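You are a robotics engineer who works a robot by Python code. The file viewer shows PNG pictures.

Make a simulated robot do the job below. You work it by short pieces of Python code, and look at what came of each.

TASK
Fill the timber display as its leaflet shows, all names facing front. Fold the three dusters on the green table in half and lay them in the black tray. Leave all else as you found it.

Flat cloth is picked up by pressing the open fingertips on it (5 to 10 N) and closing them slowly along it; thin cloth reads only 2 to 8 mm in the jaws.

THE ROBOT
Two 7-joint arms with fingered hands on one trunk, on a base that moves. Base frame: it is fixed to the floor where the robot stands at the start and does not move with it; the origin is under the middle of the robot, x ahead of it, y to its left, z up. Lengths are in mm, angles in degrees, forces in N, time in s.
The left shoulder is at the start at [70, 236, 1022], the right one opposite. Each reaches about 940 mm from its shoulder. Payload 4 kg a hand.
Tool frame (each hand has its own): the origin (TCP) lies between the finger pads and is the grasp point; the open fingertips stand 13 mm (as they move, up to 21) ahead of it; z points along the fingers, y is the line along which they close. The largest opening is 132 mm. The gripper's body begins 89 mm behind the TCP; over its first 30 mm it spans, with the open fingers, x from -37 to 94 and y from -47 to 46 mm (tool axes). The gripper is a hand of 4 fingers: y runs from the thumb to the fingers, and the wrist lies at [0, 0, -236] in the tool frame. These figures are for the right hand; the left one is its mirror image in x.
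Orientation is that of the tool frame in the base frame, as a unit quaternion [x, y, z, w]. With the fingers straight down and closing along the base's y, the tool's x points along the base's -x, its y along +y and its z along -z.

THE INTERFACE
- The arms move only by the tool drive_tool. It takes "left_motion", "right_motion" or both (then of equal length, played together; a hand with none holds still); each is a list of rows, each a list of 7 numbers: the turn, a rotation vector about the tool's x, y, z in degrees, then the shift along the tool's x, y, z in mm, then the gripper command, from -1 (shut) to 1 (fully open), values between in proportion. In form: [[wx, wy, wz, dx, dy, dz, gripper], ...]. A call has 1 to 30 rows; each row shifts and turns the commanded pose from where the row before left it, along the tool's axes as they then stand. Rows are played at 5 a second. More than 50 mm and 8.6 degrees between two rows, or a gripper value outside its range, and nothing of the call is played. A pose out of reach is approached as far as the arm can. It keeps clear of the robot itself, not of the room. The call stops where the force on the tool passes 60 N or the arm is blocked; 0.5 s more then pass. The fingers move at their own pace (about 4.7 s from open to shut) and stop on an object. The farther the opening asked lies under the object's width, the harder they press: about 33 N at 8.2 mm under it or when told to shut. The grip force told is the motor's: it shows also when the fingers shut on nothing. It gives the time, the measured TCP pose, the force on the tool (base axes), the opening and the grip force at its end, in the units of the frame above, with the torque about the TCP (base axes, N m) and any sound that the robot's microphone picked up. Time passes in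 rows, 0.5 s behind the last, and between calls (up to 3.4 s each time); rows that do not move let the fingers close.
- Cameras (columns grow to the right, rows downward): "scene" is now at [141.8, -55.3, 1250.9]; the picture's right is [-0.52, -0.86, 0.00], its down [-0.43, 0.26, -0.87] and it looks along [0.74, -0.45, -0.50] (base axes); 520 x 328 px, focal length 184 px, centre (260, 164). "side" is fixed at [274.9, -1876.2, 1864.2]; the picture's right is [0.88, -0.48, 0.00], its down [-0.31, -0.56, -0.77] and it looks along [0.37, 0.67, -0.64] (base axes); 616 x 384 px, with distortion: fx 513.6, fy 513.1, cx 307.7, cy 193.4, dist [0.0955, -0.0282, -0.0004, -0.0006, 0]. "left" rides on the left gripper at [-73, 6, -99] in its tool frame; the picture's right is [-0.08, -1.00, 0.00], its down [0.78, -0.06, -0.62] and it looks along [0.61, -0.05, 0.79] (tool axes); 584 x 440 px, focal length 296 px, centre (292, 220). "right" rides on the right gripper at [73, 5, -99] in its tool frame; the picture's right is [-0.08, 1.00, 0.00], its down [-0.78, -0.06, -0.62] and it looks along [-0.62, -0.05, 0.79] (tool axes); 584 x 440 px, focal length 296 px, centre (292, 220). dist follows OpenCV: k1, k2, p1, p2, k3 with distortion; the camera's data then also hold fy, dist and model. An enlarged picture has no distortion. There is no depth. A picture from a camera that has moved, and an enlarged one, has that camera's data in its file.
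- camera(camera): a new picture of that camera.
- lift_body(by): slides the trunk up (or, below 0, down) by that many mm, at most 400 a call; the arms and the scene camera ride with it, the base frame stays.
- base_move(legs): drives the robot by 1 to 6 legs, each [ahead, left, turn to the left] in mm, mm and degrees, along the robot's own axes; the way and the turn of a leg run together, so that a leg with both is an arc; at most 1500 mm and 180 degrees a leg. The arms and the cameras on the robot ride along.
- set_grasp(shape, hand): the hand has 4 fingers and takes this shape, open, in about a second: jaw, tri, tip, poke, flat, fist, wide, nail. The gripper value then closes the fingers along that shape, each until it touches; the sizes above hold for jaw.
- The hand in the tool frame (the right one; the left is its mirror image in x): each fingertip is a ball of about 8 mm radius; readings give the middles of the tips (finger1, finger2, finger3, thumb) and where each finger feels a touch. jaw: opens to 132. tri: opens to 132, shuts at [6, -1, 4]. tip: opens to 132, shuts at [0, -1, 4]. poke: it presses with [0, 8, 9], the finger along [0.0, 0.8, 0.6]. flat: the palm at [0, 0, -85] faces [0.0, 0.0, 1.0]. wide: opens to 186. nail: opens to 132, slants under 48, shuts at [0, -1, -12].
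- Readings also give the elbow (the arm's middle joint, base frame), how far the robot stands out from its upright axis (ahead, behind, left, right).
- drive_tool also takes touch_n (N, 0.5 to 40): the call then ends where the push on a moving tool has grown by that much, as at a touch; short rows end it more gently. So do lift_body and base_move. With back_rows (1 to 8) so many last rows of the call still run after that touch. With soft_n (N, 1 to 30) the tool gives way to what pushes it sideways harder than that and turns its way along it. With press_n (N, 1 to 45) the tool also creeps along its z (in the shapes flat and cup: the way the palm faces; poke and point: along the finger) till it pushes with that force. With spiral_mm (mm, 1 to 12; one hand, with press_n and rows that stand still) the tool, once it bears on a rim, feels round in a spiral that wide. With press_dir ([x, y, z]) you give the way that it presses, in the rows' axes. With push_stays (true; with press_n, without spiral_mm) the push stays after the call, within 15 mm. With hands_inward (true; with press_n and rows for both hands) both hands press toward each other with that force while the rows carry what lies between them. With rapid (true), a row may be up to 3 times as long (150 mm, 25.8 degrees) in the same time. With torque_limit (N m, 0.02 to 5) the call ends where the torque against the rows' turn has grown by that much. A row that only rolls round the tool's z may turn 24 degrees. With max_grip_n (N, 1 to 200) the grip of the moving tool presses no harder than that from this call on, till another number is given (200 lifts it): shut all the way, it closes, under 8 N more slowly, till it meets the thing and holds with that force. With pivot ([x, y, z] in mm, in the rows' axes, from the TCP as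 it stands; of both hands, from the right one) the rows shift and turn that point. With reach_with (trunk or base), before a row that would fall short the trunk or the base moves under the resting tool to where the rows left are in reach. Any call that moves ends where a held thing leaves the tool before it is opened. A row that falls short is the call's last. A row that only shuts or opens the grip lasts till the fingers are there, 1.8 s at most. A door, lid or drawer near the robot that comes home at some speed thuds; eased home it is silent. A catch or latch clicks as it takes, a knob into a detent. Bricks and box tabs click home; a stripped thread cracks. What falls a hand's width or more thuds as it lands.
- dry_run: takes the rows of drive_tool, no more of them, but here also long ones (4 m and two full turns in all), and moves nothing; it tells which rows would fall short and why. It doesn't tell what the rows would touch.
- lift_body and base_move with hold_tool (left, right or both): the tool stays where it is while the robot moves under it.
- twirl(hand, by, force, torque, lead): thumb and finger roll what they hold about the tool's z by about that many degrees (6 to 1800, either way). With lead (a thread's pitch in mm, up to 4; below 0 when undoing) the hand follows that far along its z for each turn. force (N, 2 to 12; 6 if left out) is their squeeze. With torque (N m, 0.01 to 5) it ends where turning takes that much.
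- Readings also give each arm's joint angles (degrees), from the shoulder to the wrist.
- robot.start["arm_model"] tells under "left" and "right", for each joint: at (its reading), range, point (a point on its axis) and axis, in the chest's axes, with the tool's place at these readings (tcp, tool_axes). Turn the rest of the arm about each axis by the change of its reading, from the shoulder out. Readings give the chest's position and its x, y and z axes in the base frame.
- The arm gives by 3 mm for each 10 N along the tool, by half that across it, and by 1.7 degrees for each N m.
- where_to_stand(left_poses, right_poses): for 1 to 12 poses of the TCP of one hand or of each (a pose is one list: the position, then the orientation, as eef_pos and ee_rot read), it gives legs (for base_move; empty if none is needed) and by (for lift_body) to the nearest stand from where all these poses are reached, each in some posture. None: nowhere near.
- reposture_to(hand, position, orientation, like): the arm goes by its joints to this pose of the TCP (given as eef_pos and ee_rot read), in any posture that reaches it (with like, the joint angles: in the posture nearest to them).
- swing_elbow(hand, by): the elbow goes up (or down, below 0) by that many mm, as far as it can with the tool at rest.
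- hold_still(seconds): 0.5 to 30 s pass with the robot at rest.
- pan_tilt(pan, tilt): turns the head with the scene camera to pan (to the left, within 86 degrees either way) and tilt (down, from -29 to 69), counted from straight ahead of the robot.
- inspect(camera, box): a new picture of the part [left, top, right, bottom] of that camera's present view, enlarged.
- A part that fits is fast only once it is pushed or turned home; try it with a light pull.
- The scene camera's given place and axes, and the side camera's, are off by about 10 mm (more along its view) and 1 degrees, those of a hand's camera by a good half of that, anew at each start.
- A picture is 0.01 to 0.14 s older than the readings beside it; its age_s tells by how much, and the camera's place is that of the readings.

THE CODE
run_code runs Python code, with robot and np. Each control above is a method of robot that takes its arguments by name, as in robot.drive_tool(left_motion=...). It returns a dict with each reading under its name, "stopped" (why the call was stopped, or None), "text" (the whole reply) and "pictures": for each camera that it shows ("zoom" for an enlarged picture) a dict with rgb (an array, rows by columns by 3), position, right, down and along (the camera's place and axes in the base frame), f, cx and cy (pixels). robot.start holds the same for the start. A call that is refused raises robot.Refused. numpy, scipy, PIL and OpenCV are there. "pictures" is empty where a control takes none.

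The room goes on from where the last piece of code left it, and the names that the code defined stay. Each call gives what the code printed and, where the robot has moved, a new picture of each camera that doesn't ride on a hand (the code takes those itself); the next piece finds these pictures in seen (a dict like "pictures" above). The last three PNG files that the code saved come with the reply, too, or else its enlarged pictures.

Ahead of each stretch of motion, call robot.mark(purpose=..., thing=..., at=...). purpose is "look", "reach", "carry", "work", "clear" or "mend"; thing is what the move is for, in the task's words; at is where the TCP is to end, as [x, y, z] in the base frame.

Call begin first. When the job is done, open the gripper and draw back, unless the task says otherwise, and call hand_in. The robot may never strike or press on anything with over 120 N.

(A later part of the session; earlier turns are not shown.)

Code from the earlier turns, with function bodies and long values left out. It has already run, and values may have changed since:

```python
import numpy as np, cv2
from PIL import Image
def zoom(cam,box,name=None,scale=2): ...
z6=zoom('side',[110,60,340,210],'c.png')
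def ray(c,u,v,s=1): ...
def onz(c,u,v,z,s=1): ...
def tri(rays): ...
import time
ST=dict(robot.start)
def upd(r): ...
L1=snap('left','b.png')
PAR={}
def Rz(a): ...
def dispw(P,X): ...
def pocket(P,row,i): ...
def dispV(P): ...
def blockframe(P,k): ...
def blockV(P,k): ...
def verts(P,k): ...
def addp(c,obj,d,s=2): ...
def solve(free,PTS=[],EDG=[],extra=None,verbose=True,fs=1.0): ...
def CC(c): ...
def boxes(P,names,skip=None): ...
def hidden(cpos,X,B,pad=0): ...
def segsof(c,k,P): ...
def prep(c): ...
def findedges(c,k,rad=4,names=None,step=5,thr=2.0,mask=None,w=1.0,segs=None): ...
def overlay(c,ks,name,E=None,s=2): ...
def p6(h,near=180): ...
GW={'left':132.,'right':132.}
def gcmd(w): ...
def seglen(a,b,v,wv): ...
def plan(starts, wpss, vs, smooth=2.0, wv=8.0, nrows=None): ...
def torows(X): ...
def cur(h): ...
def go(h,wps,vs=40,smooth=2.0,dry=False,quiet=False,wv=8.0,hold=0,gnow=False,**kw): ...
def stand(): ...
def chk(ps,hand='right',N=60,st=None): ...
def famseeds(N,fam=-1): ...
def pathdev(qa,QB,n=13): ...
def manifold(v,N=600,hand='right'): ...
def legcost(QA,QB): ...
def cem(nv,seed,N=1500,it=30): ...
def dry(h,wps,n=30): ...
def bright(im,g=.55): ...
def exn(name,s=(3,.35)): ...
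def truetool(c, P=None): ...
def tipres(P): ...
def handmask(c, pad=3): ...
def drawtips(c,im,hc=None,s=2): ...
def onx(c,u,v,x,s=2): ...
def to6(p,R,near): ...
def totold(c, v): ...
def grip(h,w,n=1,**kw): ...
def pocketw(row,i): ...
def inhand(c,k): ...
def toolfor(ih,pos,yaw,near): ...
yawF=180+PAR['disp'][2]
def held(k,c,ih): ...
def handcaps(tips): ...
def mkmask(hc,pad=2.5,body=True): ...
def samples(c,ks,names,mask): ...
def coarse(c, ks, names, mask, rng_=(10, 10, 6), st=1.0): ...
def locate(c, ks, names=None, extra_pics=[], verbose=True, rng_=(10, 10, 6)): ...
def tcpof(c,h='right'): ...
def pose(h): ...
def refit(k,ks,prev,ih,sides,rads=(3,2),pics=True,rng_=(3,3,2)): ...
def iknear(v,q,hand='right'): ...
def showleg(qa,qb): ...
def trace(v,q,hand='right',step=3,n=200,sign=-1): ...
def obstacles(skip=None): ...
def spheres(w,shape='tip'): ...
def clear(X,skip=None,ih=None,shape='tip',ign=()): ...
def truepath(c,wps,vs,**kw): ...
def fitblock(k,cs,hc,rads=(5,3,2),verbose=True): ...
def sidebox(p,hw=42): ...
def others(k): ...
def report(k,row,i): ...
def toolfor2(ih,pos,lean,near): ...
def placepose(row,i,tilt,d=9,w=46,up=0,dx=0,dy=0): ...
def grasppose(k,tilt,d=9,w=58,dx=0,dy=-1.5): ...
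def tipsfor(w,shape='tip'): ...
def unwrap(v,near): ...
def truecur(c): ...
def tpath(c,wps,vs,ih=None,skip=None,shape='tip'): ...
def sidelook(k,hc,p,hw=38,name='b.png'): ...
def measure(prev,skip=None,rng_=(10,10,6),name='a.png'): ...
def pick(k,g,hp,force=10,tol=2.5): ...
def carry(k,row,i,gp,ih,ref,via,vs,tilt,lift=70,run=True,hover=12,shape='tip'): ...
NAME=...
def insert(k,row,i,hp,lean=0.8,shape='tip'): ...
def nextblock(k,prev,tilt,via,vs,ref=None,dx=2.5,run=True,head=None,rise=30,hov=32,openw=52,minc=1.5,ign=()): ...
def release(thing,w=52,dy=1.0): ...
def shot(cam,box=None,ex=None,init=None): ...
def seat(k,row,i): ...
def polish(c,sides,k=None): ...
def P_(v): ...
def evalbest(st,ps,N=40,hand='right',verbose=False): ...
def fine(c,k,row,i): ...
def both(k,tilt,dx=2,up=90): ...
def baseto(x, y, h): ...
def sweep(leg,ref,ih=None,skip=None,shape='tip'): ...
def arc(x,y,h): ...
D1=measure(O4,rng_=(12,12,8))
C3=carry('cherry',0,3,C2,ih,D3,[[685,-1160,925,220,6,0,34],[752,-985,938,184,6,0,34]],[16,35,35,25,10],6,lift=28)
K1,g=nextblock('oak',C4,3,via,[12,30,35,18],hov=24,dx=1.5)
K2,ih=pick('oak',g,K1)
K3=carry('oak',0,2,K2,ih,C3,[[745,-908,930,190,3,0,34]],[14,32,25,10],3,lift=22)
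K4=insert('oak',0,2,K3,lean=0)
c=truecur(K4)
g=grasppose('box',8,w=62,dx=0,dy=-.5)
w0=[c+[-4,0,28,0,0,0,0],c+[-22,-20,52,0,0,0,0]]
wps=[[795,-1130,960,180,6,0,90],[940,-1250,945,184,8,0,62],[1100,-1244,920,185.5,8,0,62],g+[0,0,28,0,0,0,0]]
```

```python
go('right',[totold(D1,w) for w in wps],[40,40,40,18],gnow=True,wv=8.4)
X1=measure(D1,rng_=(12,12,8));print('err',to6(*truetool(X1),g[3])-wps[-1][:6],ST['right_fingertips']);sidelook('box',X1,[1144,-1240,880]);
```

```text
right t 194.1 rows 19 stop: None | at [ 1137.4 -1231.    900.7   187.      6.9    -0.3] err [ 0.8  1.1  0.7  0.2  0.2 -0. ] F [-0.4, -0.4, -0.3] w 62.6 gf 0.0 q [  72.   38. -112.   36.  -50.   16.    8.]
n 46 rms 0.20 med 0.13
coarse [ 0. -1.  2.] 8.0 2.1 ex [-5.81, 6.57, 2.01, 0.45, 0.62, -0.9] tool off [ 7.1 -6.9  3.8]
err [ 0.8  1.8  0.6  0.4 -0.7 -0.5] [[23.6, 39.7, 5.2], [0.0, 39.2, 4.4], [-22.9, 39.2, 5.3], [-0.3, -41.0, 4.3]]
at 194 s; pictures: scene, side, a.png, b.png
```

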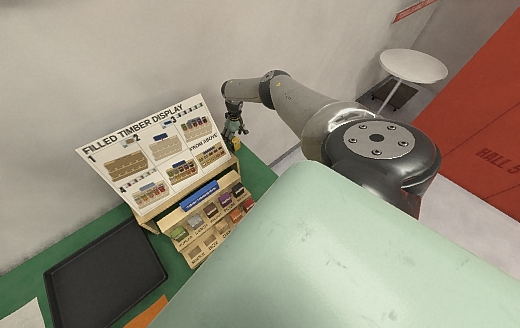

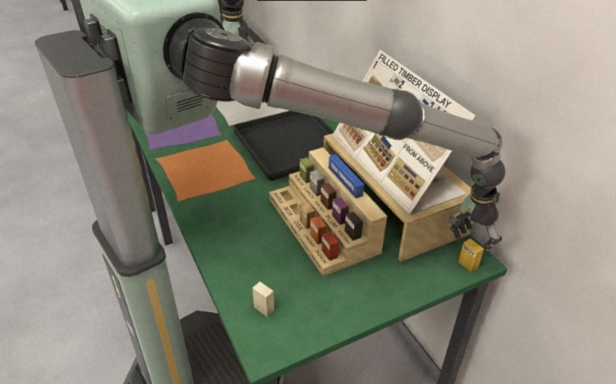

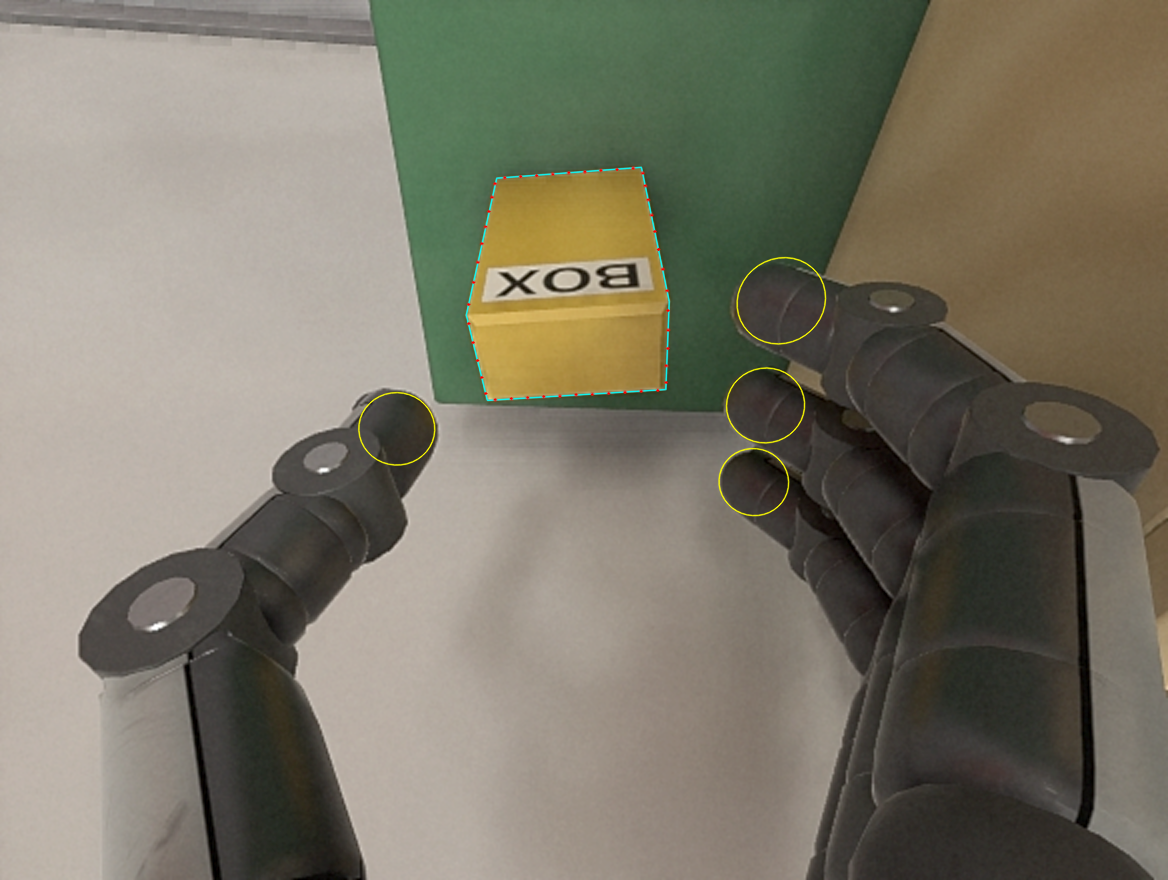

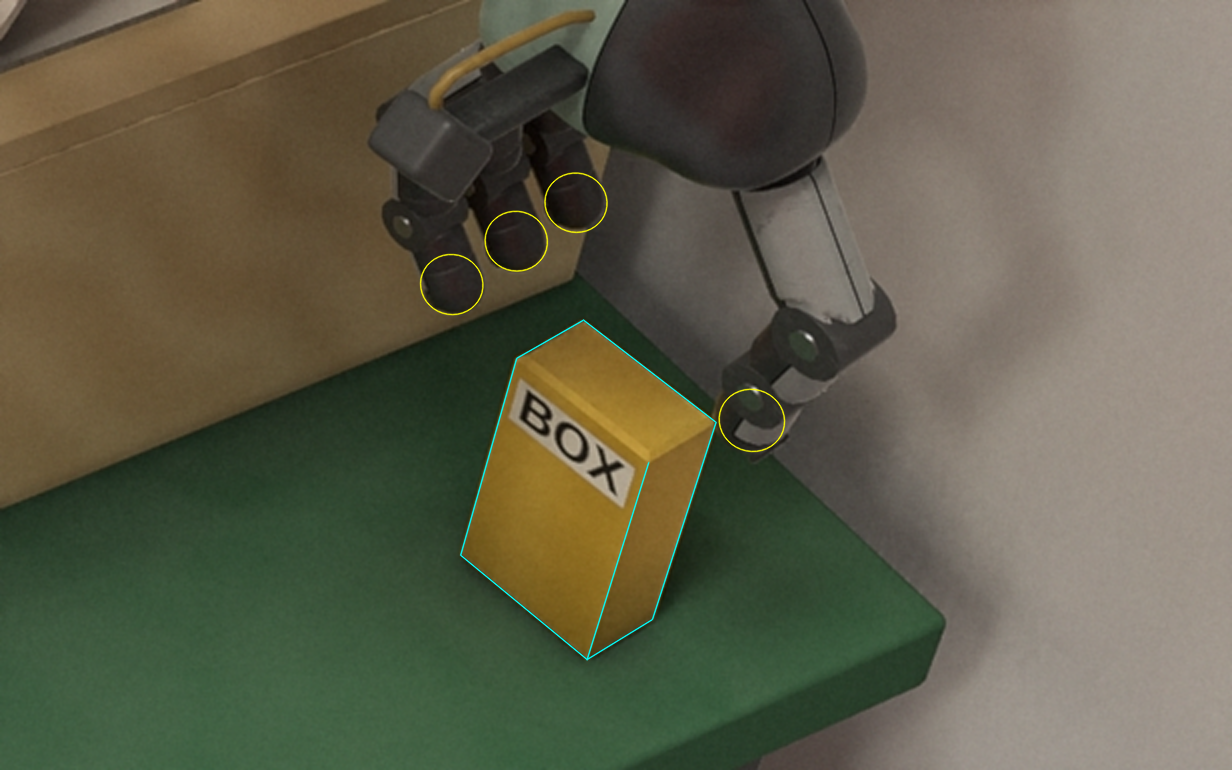

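```python
go('right',[totold(X1,g)],10,smooth=1.5)
X2=measure(X1,rng_=(3,3,4),name=None);e=to6(*truetool(X2),g[3])-g[:6];print('grasp err',e)
assert abs(e[0])<1.3 and np.abs(e[:3]).max()<2.5
grip('right',36,2,max_grip_n=10)
X3=shot('right',init=X2);ih=inhand(X3,'box');held('box',X3,ih);sd=shot(*sidebox([1144,-1240,860],38));E=fitblock('box',[X3,sd],X3);ih=inhand(X3,'box');print('in hand',ih[0],PAR['box'])
Image.fromarray(drawtips(X3,overlay(X3,['box'],None,E))).save('a.png');overlay(sd,['box'],'b.png',E);
```

```text
right t 195.6 rows 5 stop: None | at [ 1136.3 -1233.8   871.7   186.5     7.3     0.2] err [-0.3 -1.  -0.3 -0.2 -0.3  0.1] F [0.1, -0.2, -0.3] w 62.6 gf 0.0 q [  68.   34. -116.   30.  -45.   20.   11.]
n 54 rms 0.33 med 0.21
coarse [ 1.  0. -2.] 8.0 3.9 ex [-6.21, 7.7, 1.93, 0.27, 0.57, -0.84] tool off [ 7.5 -7.2  4.5]
grasp err [ 0.1 -1.3  0.4 -0.1 -0.5  0. ]
right t 197.1 stop None w 38.6 gf 9.8 F [0.2, -0.2, 0.4] tips [[22.7, 22.5, 4.1], [-0.2, 30.3, 4.8], [-22.8, 22.5, 3.6], [-0.4, -27.4, 3.0]] [('right_touch', [None, [-0.3, 26.3, 4.8], None, [0.3, -19.6, 3.0]])]
n 78 rms 0.33 med 0.15
in hand [ 9.  -0.2 72.9] [ 1144.5 -1240.7   802.8   185.4    -2.3    -0.2]
at 197 s; pictures: scene, side, a.png, b.png
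```

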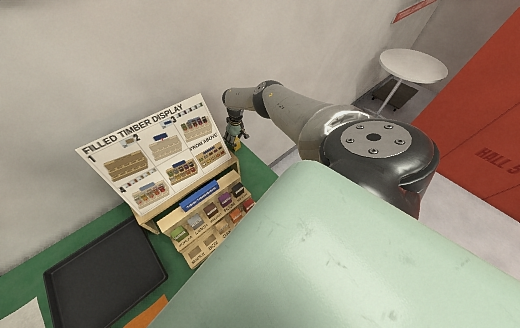

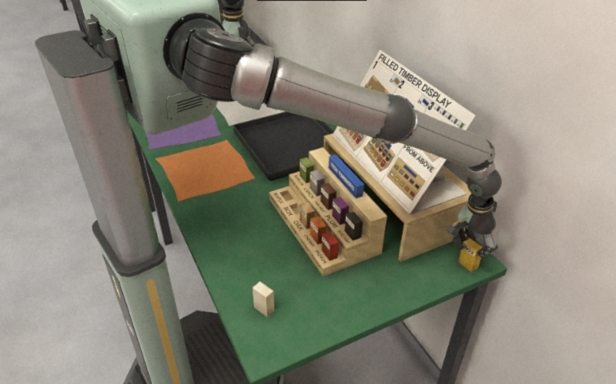

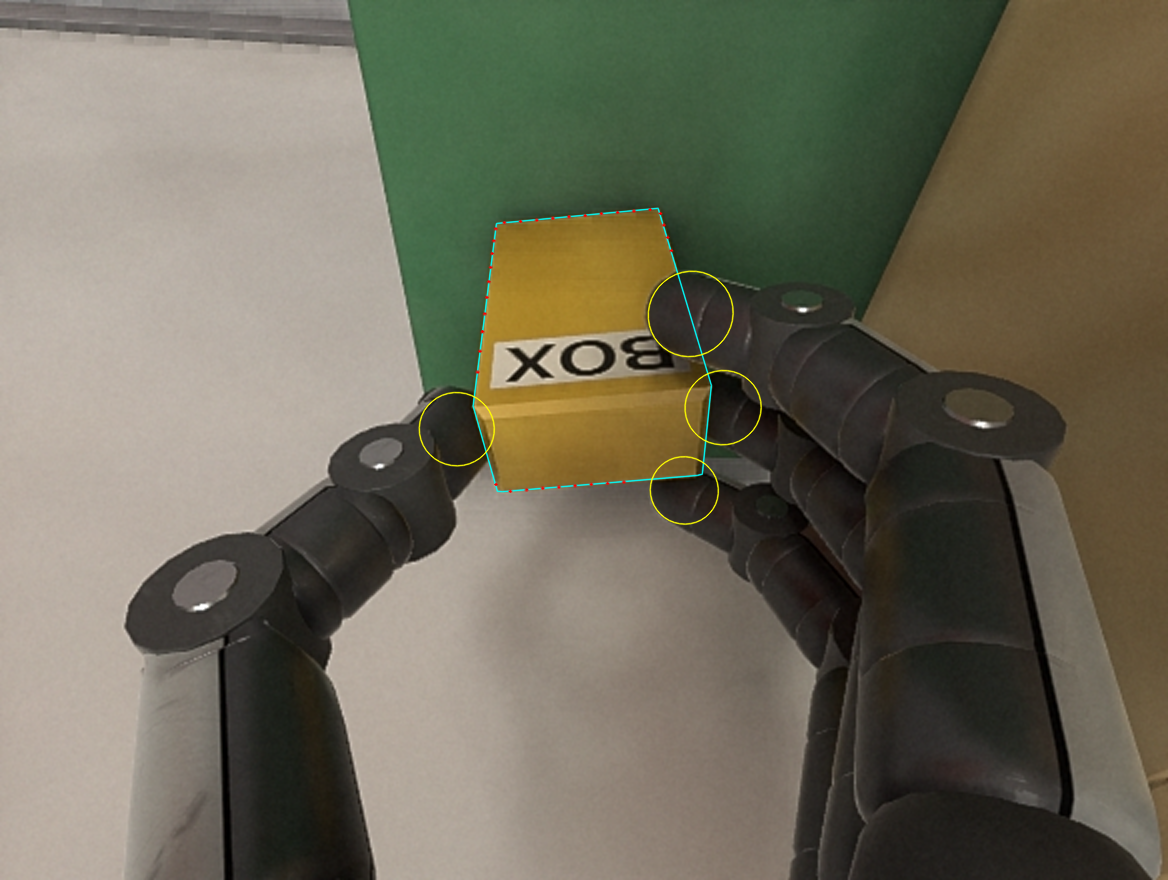

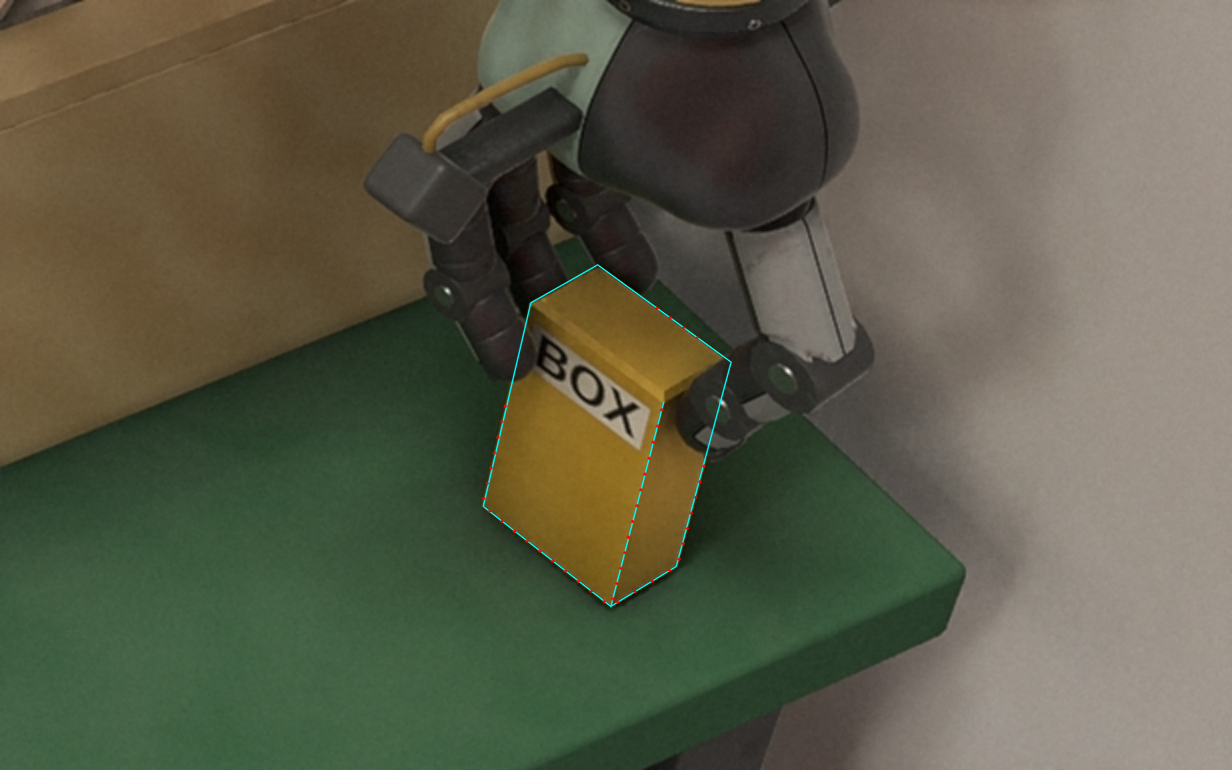

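```python
def carry2(k,row,i,gp,ih,ref,via,vs,lift,run=True,hover=12,shape='jaw'):
    c=truecur(gp);w=GW['right'];tg=np.r_[toolfor(ih,pocketw(row,i)+[0,0,hover],yawF,178),w]
    wps=[c+[0,0,lift,0,0,0,0]]+[np.r_[v,w] for v in via]+[tg+[-6,0,18,0,0,0,0],tg]
    cl=[x for x in tpath(gp,wps,vs,ih,k,shape) if x[2]!='table'];print(tg,cl[:6])
    told=[totold(gp if j<=len(via)//2 else ref,x) for j,x in enumerate(wps)]
    r=dry('right',told+[told[-1]+[0,0,-30,0,0,0,0]])
    if not run or (cl and cl[0][0]<8) or 'every row' not in r['text']:return None
    robot.mark(purpose='carry',thing=NAME[k]+' block into its pocket',at=[round(x) for x in tg[:3]-[0,0,hover+16]])
    go('right',told,vs,wv=8.4);print(ST['right_fingertips'])
    c=refit(k,others(k),ref,ih,[sidebox(pocketw(row,i)+[0,0,40])],rads=(6,3,2),rng_=(8,8,6));report(k,row,i);return c
X4=carry2('box',0,1,X3,ih,K3,[[940,-1250,935,184,8,0],[745,-1120,945,180,8,-1],[750,-860,940,178,8,-2]],[16,42,42,42,25,10],35)
```

```text
[ 817.3 -839.1  917.8  178.1    7.5   -2.3   36. ] [(12.4, 'load', 'step1', 90), (14.6, 'thumb', 'oak', 90), (15.2, 'load', 'oak', 76), (15.5, 'load', 'step2', 90)]
every row is in reach
right t 203.5 rows 26 stop: None | at [ 808.2 -839.   916.7  179.5    7.3   -1.5] err [-1.   0.3 -0.4 -0.1  0.3  0. ] F [-0.2, -0.2, -0.8] w 37.7 gf 6.1 q [  73.   19. -116.  113.  -66.  -35.  100.]
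   right_touch [None, [-0.1, 24.1, 6.1], None, [-0.2, -20.3, 5.1]]
[[23.3, 22.6, 4.5], [0.6, 30.6, 5.8], [-22.6, 23.6, 4.9], [-0.1, -29.1, 3.8]]
n 294 rms 0.63 med 0.29
coarse [ 0. -1.  0.] 7.4 3.1 ex [2.43, 5.18, 4.67, 0.49, 0.19, -1.67] tool off [7.8 1.4 1.2]
n 64 rms 0.43 med 0.19
box off [-1.4  0.8 10.5] yaw 0.4 tilt [1.1 0.7]
at 204 s; pictures: scene, side, a.png, b.png
```

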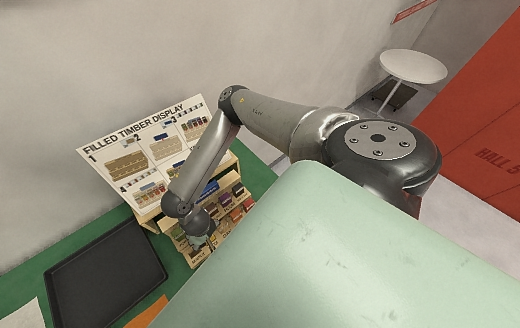

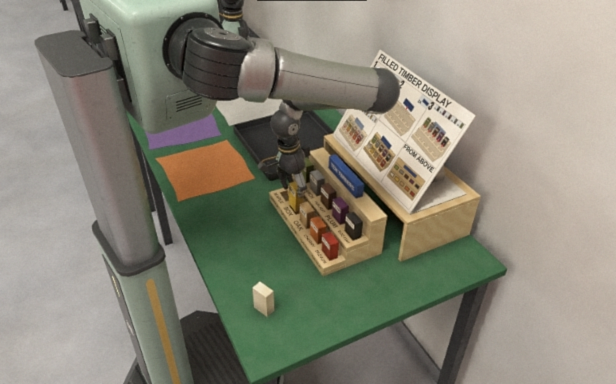

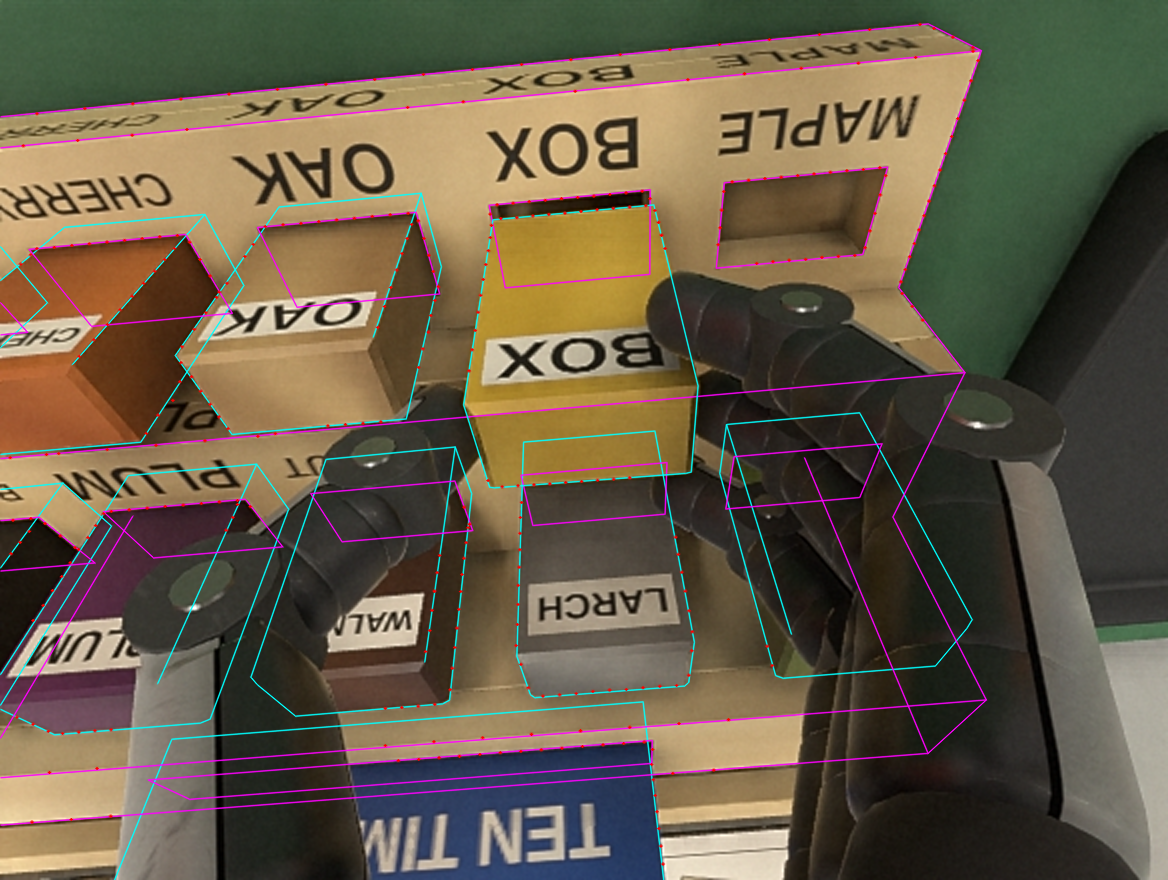

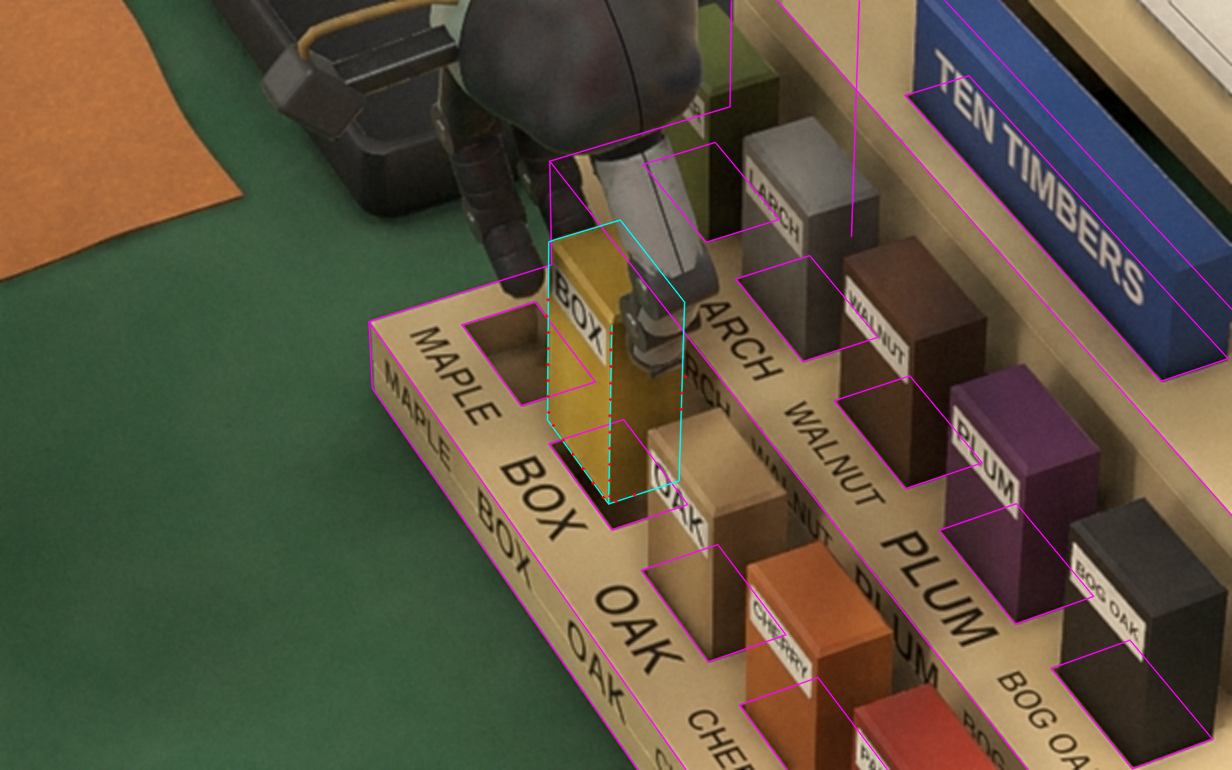

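```python
def insert(k,row,i,hp,lean=0.8,shape='tip'):
    pk=pocketw(row,i);ih=inhand(hp,k);sb=[sidebox(pk+[0,0,40])];w_=GW['right']
    go('right',[[*totold(hp,toolfor2(ih,pk+[0,0,3.5],0,178)),w_]],4,smooth=1.5)
    c=refit(k,others(k),hp,ih,sb,pics=False);d=report(k,row,i);ih=inhand(c,k)
    assert np.abs(d[:2]).max()<2 and d[2]>1,'off'
    ws=[toolfor2(ih,pk+[0,0,1],0,178),toolfor2(ih,pk+[0,0,-6],lean,178),toolfor2(ih,pk+[.1,0,-18],lean,178)]
    print(clear([np.r_[toolfor2(ih,pk+[0,0,-16],lean,178),46]],k,shape=shape)[:4]);z0=cur('right')[2]
    go('right',[[*totold(c,w),w_] for w in ws],[2.5,3,4],smooth=1,touch_n=3)
    print('down',round(z0-cur('right')[2]-d[2],1),'below the rim')
    c2=refit(k,others(k),c,ih,sb);report(k,row,i);return c2
fine(X4,'box',0,1)
X5=insert('box',0,1,X4,lean=0,shape='jaw')
```

```text
n 510 rms 0.54 med 0.22
bog off [  0.7  -1.1 -16.2] yaw 0.7 tilt [ 0.  -0.1]
plum off [ -0.8  -1.1 -16.3] yaw 0.0 tilt [ 0.1 -0.1]
walnut off [ -0.1  -0.7 -16.3] yaw 0.5 tilt [-0.  -0.1]
larch off [ -0.2  -0.9 -16.3] yaw -0.1 tilt [ 0. -0.]
poplar off [ -0.   -0.3 -16.1] yaw 0.5 tilt [ 0. -0.]
padauk off [ -0.4  -0.6 -16.1] yaw -0.4 tilt [ 0. -0.]
cherry off [  0.2  -0.6 -15.9] yaw -0.1 tilt [0. 0.]
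oak off [  0.5  -0.2 -16.2] yaw -0.2 tilt [ 0.  -0.1]
n 56 rms 0.28 med 0.19
box off [-1.5  0.7 10.6] yaw 0.3 tilt [1.1 0.7]
right t 204.8 rows 4 stop: None | at [ 809.8 -837.9  909.5  179.7    8.1   -0.5] err [ 1.1  0.4 -0.1  0.3  0.1 -0.1] F [-0.2, -0.2, -0.6] w 37.1 gf 5.8 q [  72.   18. -117.  111.  -66.  -36.  100.]
   right_touch [None, [0.0, 25.0, 6.2], None, [0.7, -20.9, 4.8]]
n 299 rms 0.47 med 0.19
coarse [0. 0. 0.] 7.5 4.3 ex [2.18, 5.17, 4.78, 0.46, 0.21, -1.67] tool off [7.8 1.1 1.1]
n 61 rms 0.27 med 0.15
box off [0.8 0.8 3.3] yaw 0.3 tilt [0.5 0.3]
[(4.6, 'thumb', 'oak', 0), (5.7, 'f3', 'step2', 0), (22.2, 'f2', 'step2', 0), (22.7, 'thumb', 'step2', 0)]
right t 206.9 rows 8 stop: None | at [ 807.6 -838.   889.4  179.3    8.1    0.2] err [-1.2  0.   1.2 -0.1 -0.3  0.2] F [0.2, -1.0, 2.0] w 37.1 gf 7.9 q [  70.   16. -118.  108.  -65.  -37.   98.]
   right_touch [None, [-0.3, 24.2, 4.9], None, [0.4, -21.2, 2.4]]
down 16.8 below the rim
n 284 rms 0.55 med 0.19
coarse [0. 0. 0.] 7.5 4.2 ex [2.04, 5.28, 5.07, 0.42, 0.22, -1.67] tool off [8.1 0.9 0.9]
n 31 rms 0.29 med 0.13
box off [ -0.5  -0.5 -16.4] yaw 0.1 tilt [-0.3 -0.3]
at 207 s; pictures: scene, side, a.png, b.png
```

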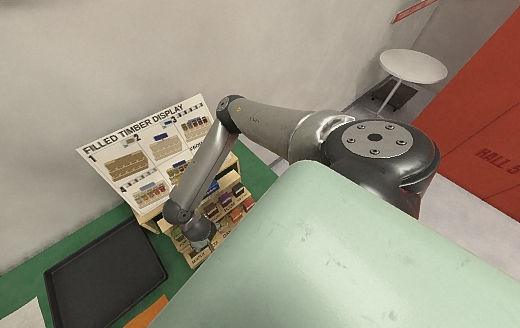

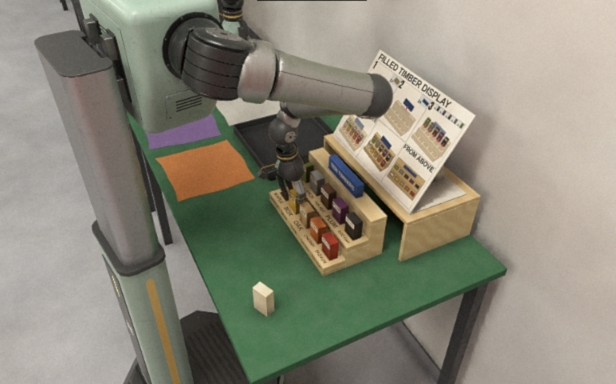

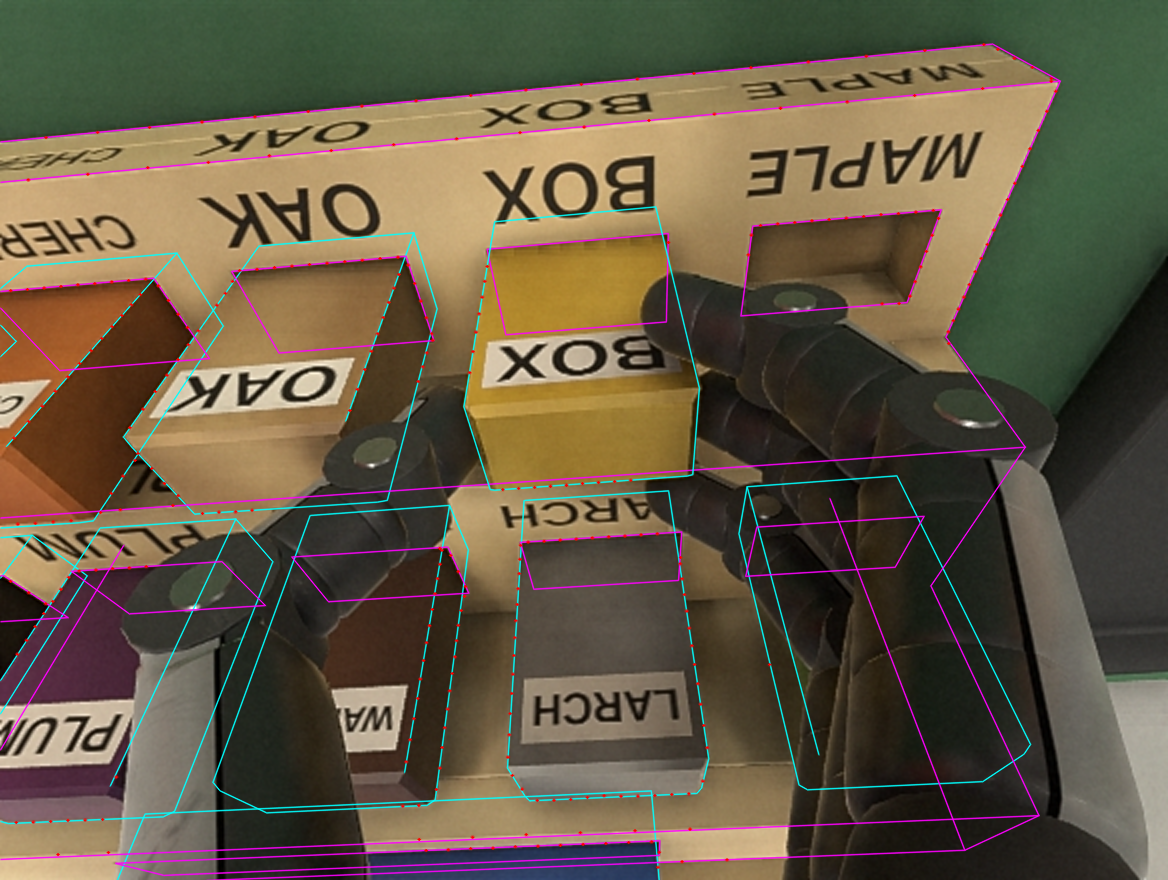

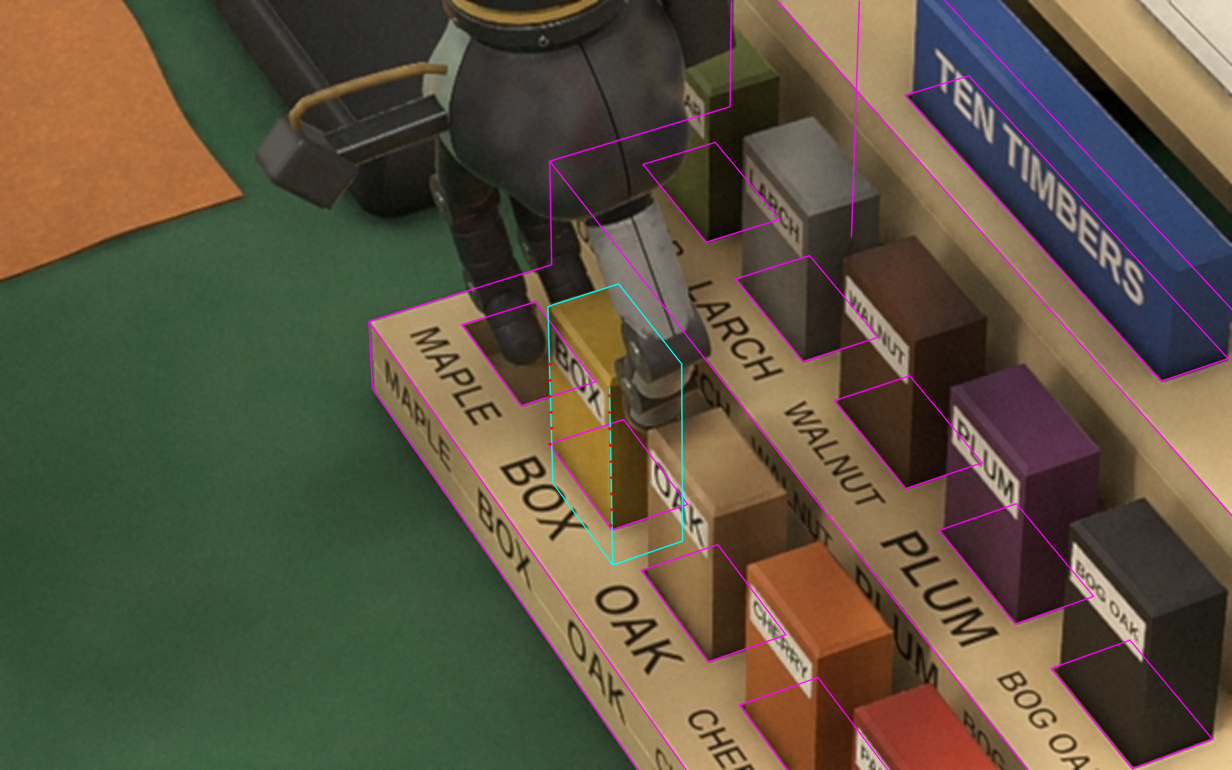

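```python
seat('box',0,1)
robot.mark(purpose='clear',thing='BOX block',at=[790,-835,935])
r=upd(robot.drive_tool(right_motion=[[0,0,0,0,1.0,0,gcmd(52)],[0,0,0,0,1.6,0,gcmd(52)],[0,0,0,0,0,0,gcmd(52)]]));GW['right']=52
print(ST['right_grip_width'],ST['right_ft_force'],ST['right_fingertips'],r.get('right_touch'))
T=PAR['T'][0]
def cloth_outline(c,col,z=803,s=1):
    hsv=cv2.cvtColor(cv2.GaussianBlur(c['rgb'],(0,0),1),cv2.COLOR_RGB2HSV).astype(int);H,S,V=hsv[...,0],hsv[...,1],hsv[...,2]
    m={'orange':(H>5)&(H<20)&(S>120)&(V>90),'purple':(H>120)&(H<155)&(S>55)&(V>60),'white':(S<45)&(V>130)}[col].astype(np.uint8)
    return m
zt=zoom('side',[120,70,345,215]);zt['cam']='side';zt['ex']=None
for k,pts in {'orange':[(z6,258,506),(z6,621,408),(z6,372,724)],'purple':[(z6,166,280),(z6,502,218),(z6,592,382),(z6,226,460)],'white':[(z6,513,182),(z6,811,114),(z6,632,335)]}.items():
    print(k,[onz(CC(c),u,v,T+1,2)[:2].round().tolist() for c,u,v in pts])
print('orange BR',onz(CC(L1),620,152,T+1,2),'BL',onz(CC(L1),386,128,T+1,2),'FL',onz(CC(L1),405,339,T+1,2),'FR',onz(CC(L1),594,355,T+1,2))
print('white FR',onz(CC(L1),297,71,T+1,2))
LL=shot('left');Image.fromarray(overlay(LL,['disp'],None)).save('a.png');print(cur('left'))
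sc=shot('scene',[0,180,200,328]);overlay(sc,['disp'],'b.png');overlay(zt,[],'c.png');
```

```text
52.2 [-0.1, -0.2, 0.0] [[23.2, 33.8, 5.8], [-0.1, 33.8, 5.0], [-22.8, 33.0, 4.6], [-0.4, -36.4, 3.3]] None
orange [[524.0, -340.0], [788.0, -345.0], [521.0, -598.0]]
purple [[546.0, -17.0], [806.0, -48.0], [782.0, -304.0], [520.0, -276.0]]
white [[834.0, 3.0], [1097.0, -5.0], [832.0, -258.0]]
orange BR [ 784.8 -602.1  803. ] BL [ 786.5 -342.6  803. ] FL [ 526.5 -338.5  803. ] FR [ 524.1 -598.1  803. ]
white FR [ 832.6 -256.2  803. ]
[ 827.6 -414.7 1118.4  277.    -0.    -0.1  132. ]
at 209 s; pictures: scene, side, a.png, b.png, c.png
```

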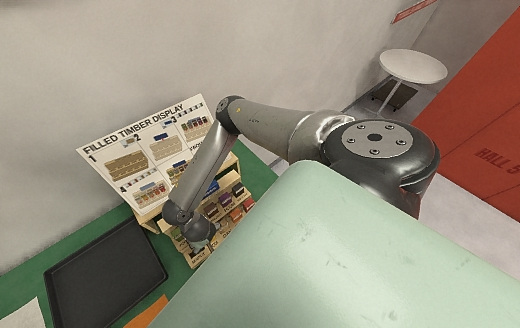

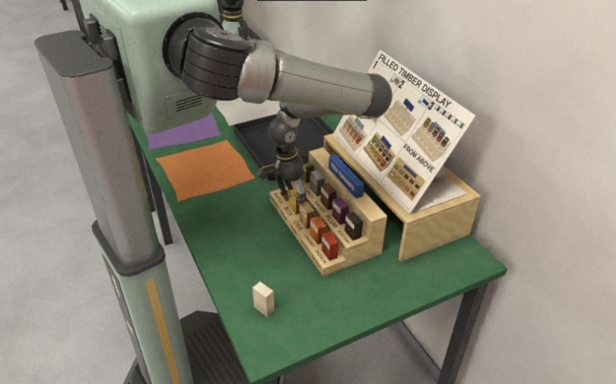

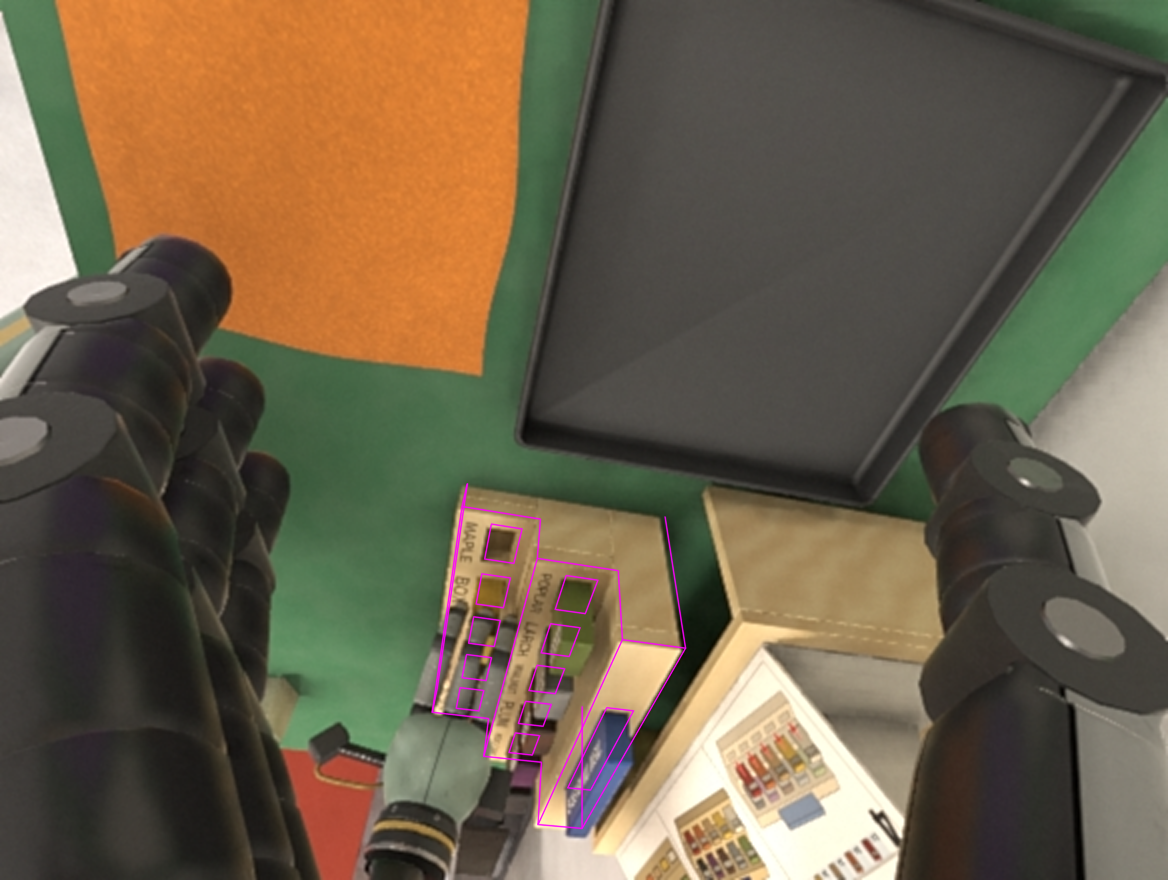

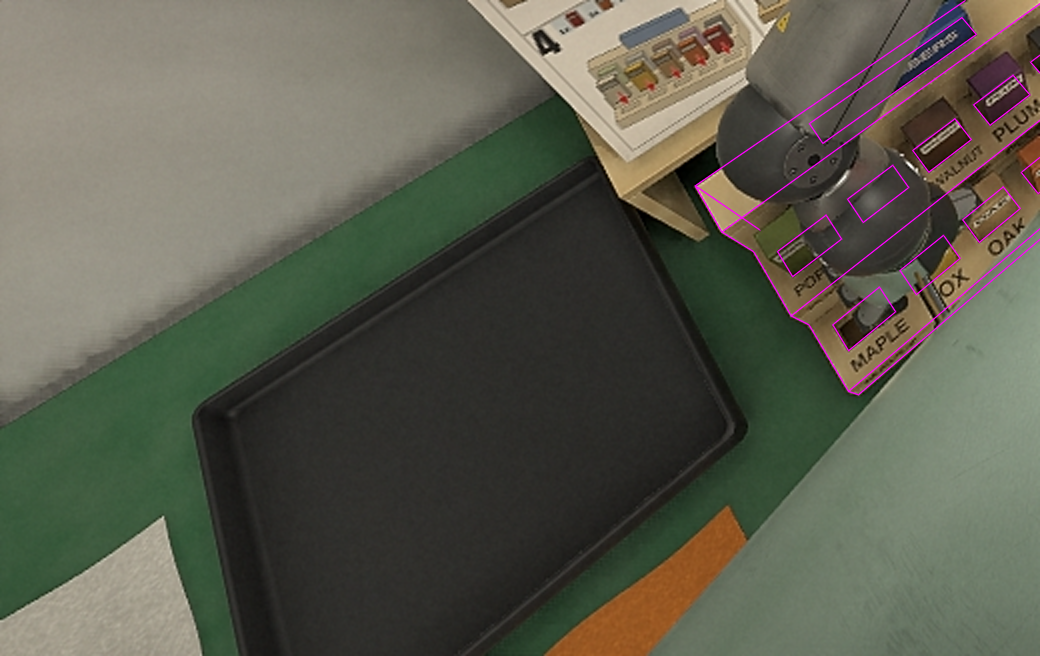

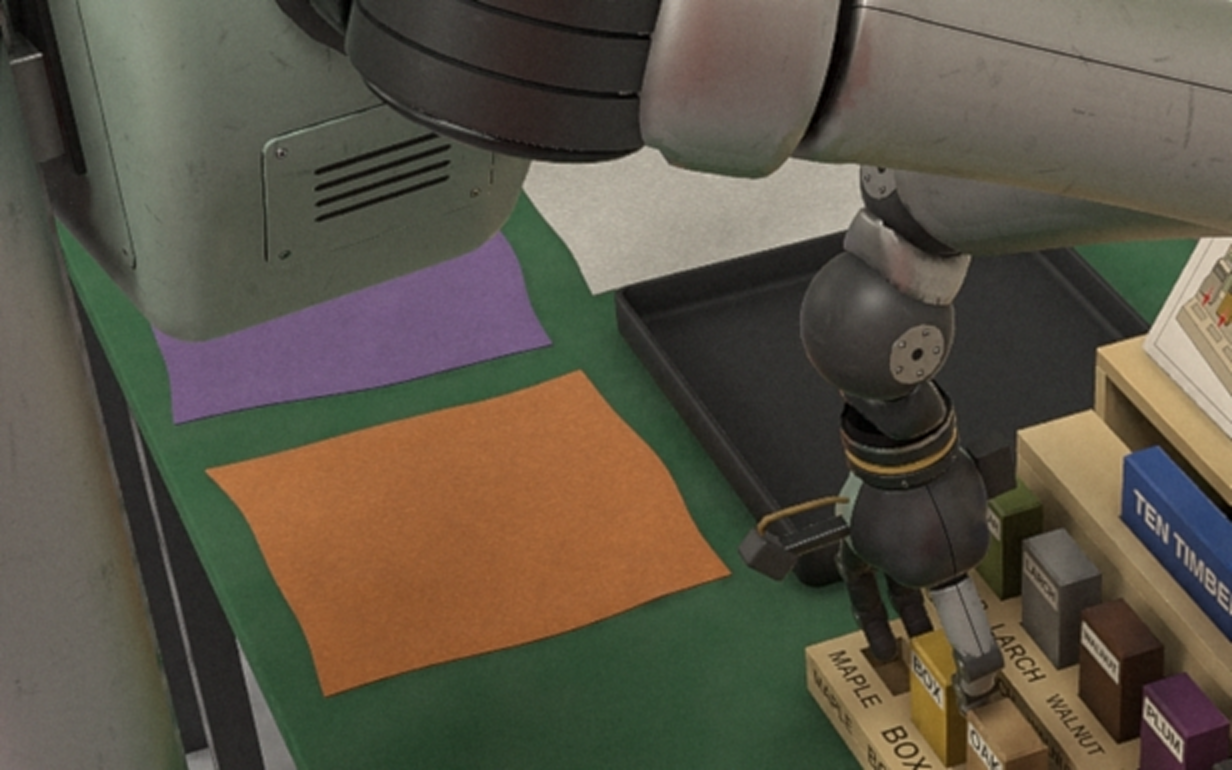

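```python
locate_l=lambda c:None
for rad in (6,3):
    E=[e for k in ['disp'] for e in findedges(LL,k,rad,w=1.5,step=6,mask=mkmask(X5))];solve([LL['ex']],[],E,fs=.7)
print(PAR[LL['ex']])
print('FR',tri([ray(CC(z6),836,590,2),ray(CC(LL),522,439,2),ray(CC(sc),737,436,2)]))
print('BL',tri([ray(CC(z6),1037,238,2),ray(CC(LL),1165,74,2),ray(CC(sc),196,412,2)]))
print('floor BL',tri([ray(CC(z6),1028,273,2),ray(CC(LL),1120,82,2),ray(CC(sc),233,417,2)]))
print('FL',onz(CC(z6),657,333,832,2),onz(CC(L1),336,80,832,2),'FR',onz(CC(L1),664,121,832,2),'BR',onz(CC(LL),868,501,832,2))
print('floor FR',onz(CC(LL),535,418,806,2),'floor BR',onz(CC(LL),858,477,806,2),'floor FL',onz(CC(z6),684,362,806,2))
```

```text
n 95 rms 3.10 med 0.38
n 98 rms 0.69 med 0.34
[-0.7 -0.6  0.1 -0.2 -0.5 -0. ]
FR (array([ 820.2, -639.4,  827.3]), [0.6, 5.1, 4.6])
BL (array([1142.1, -317.2,  830.9]), [2.0, 2.6, 2.1])
floor BL (array([1132.6, -324.6,  809.1]), [1.8, 1.8, 2.0])
FL [ 833.5 -308.   832. ] [ 832.  -305.5  832. ] FR [ 824.3 -642.3  832. ] BR [1132.6 -647.2  832. ]
floor FR [ 833.3 -634.2  806. ] floor BR [1131. -642.  806.] floor FL [ 849.7 -314.8  806. ]
at 209 s; pictures: none, as the robot has not moved
```

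```python
CL={'orange':(655,-470,-0.8),'purple':(663.5,-161,-6),'white':(964,-131,-1)};TR=(983,-475,-1.6);SEP=86
def pair(x,y,z,a,roll=0,sep=SEP,w=0):
    d=Rz(a)@[0,sep,0];return np.array([x+d[0],y+d[1],z,270+a,0,roll,w]),np.array([x-d[0],y-d[1],z,270+a,0,roll,w])
PP={}
for k,(x,y,a) in CL.items():PP[k]=pair(x,y,815,a);PP[k+'+']=pair(x+(30 if k!='white' else 0),y,950,a)
PP['far0']=pair(1125,-470,930,-1.6,25);PP['far1']=pair(1010,-470,825,-1.6,35);PP['near1']=pair(890,-470,830,-1.6,25)
psL={k:P_(v[0]) for k,v in PP.items()};psR={k:P_(v[1]) for k,v in PP.items()}
gm=grasppose('maple',4);psM={'maple':P_(gm),'maple+':P_(gm+[0,0,40,0,0,0,0]),'l0':P_(placepose(0,0,4,up=40)),'l0d':P_(placepose(0,0,4))}
res=[];t0=time.time()
for bx_ in (260,320,380,440):
  for by_ in (-250,-310,-370,-430):
    for cz_ in (1200,1280,1360,1450):
        st=(bx_,by_,0,cz_);res.append((st,np.minimum(evalbest(st,psL,N=14,hand='left'),evalbest(st,psR,N=14)),evalbest(st,psM,N=20)))
print(list(PP),time.time()-t0)
for r_ in sorted(res,key=lambda r:-r[1].min())[:12]:print(r_[0],r_[1].round(),r_[2].round())
print()
for r_ in sorted(res,key=lambda r:-r[2].min())[:6]:print(r_[0],r_[1].round(),r_[2].round())
```

```text
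['orange', 'orange+', 'purple', 'purple+', 'white', 'white+', 'far0', 'far1', 'near1'] 3.797126531600952
(440, -310, 0, 1450) [18.  9. 18. 11.  0. 11. 10. 22. 21.] [27. 27. 34. 39.]
(260, -250, 0, 1200) [11.  8. 21. 10. -1. -1. -1.  0. 10.] [-1. -1. 11. 15.]
(260, -250, 0, 1280) [11. 11. 22. 20. -1. -1. -1. -1.  9.] [-1. -1. 17. 19.]
(260, -250, 0, 1360) [10. 10. 25. 19. -1. -1. -1. -1.  1.] [-1. -1. 24. 27.]
(260, -250, 0, 1450) [ 9. 10. 27. 25. -1. -1. -1. -1. -1.] [-1. -1. 30. 34.]
(260, -310, 0, 1200) [12. 14. 13. 17. -1. -1. -1. 15. 19.] [ 1. -1. 13. 15.]
(260, -310, 0, 1280) [17. 18. 20. 18. -1. -1. -1.  9. 19.] [ 9.  8. 16. 21.]
(260, -310, 0, 1360) [18. 19. 20. 20. -1. -1. -1. -1. 18.] [25. 21. 25. 27.]
(260, -310, 0, 1450) [19. 17. 20. 19. -1. -1. -1. -1.  6.] [ 1. 16. 30. 34.]
(260, -370, 0, 1200) [18. 15. 13.  8. -1. -1. -1. 27. 26.] [-1. -1. 14. 14.]
(260, -370, 0, 1280) [22. 15. 12. 14. -1. -1. -1. 25. 27.] [11.  2. 16. 18.]
(260, -370, 0, 1360) [23. 22. 13. 13. -1. -1. -1. 13. 27.] [26. 18. 23. 27.]

(320, -370, 0, 1450) [26. 25. 14. 12. -1. -1. -1. 14. 29.] [32. 31. 31. 34.]
(440, -310, 0, 1450) [18.  9. 18. 11.  0. 11. 10. 22. 21.] [27. 27. 34. 39.]
(380, -370, 0, 1450) [24. 17. 13.  9. -1. -1.  7. 25. 36.] [28. 27. 31. 35.]
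(260, -370, 0, 1450) [24. 23. 12. 12. -1. -1. -1. -1. 21.] [27. 30. 30. 33.]
(260, -430, 0, 1450) [28. 20.  3.  2. -1. -1. -1. -1. 33.] [28. 26. 27. 32.]
(320, -310, 0, 1450) [18. 18. 21. 19. -1. -1. -1. -1. 15.] [25. 34. 31. 34.]
at 209 s; pictures: none, as the robot has not moved
```

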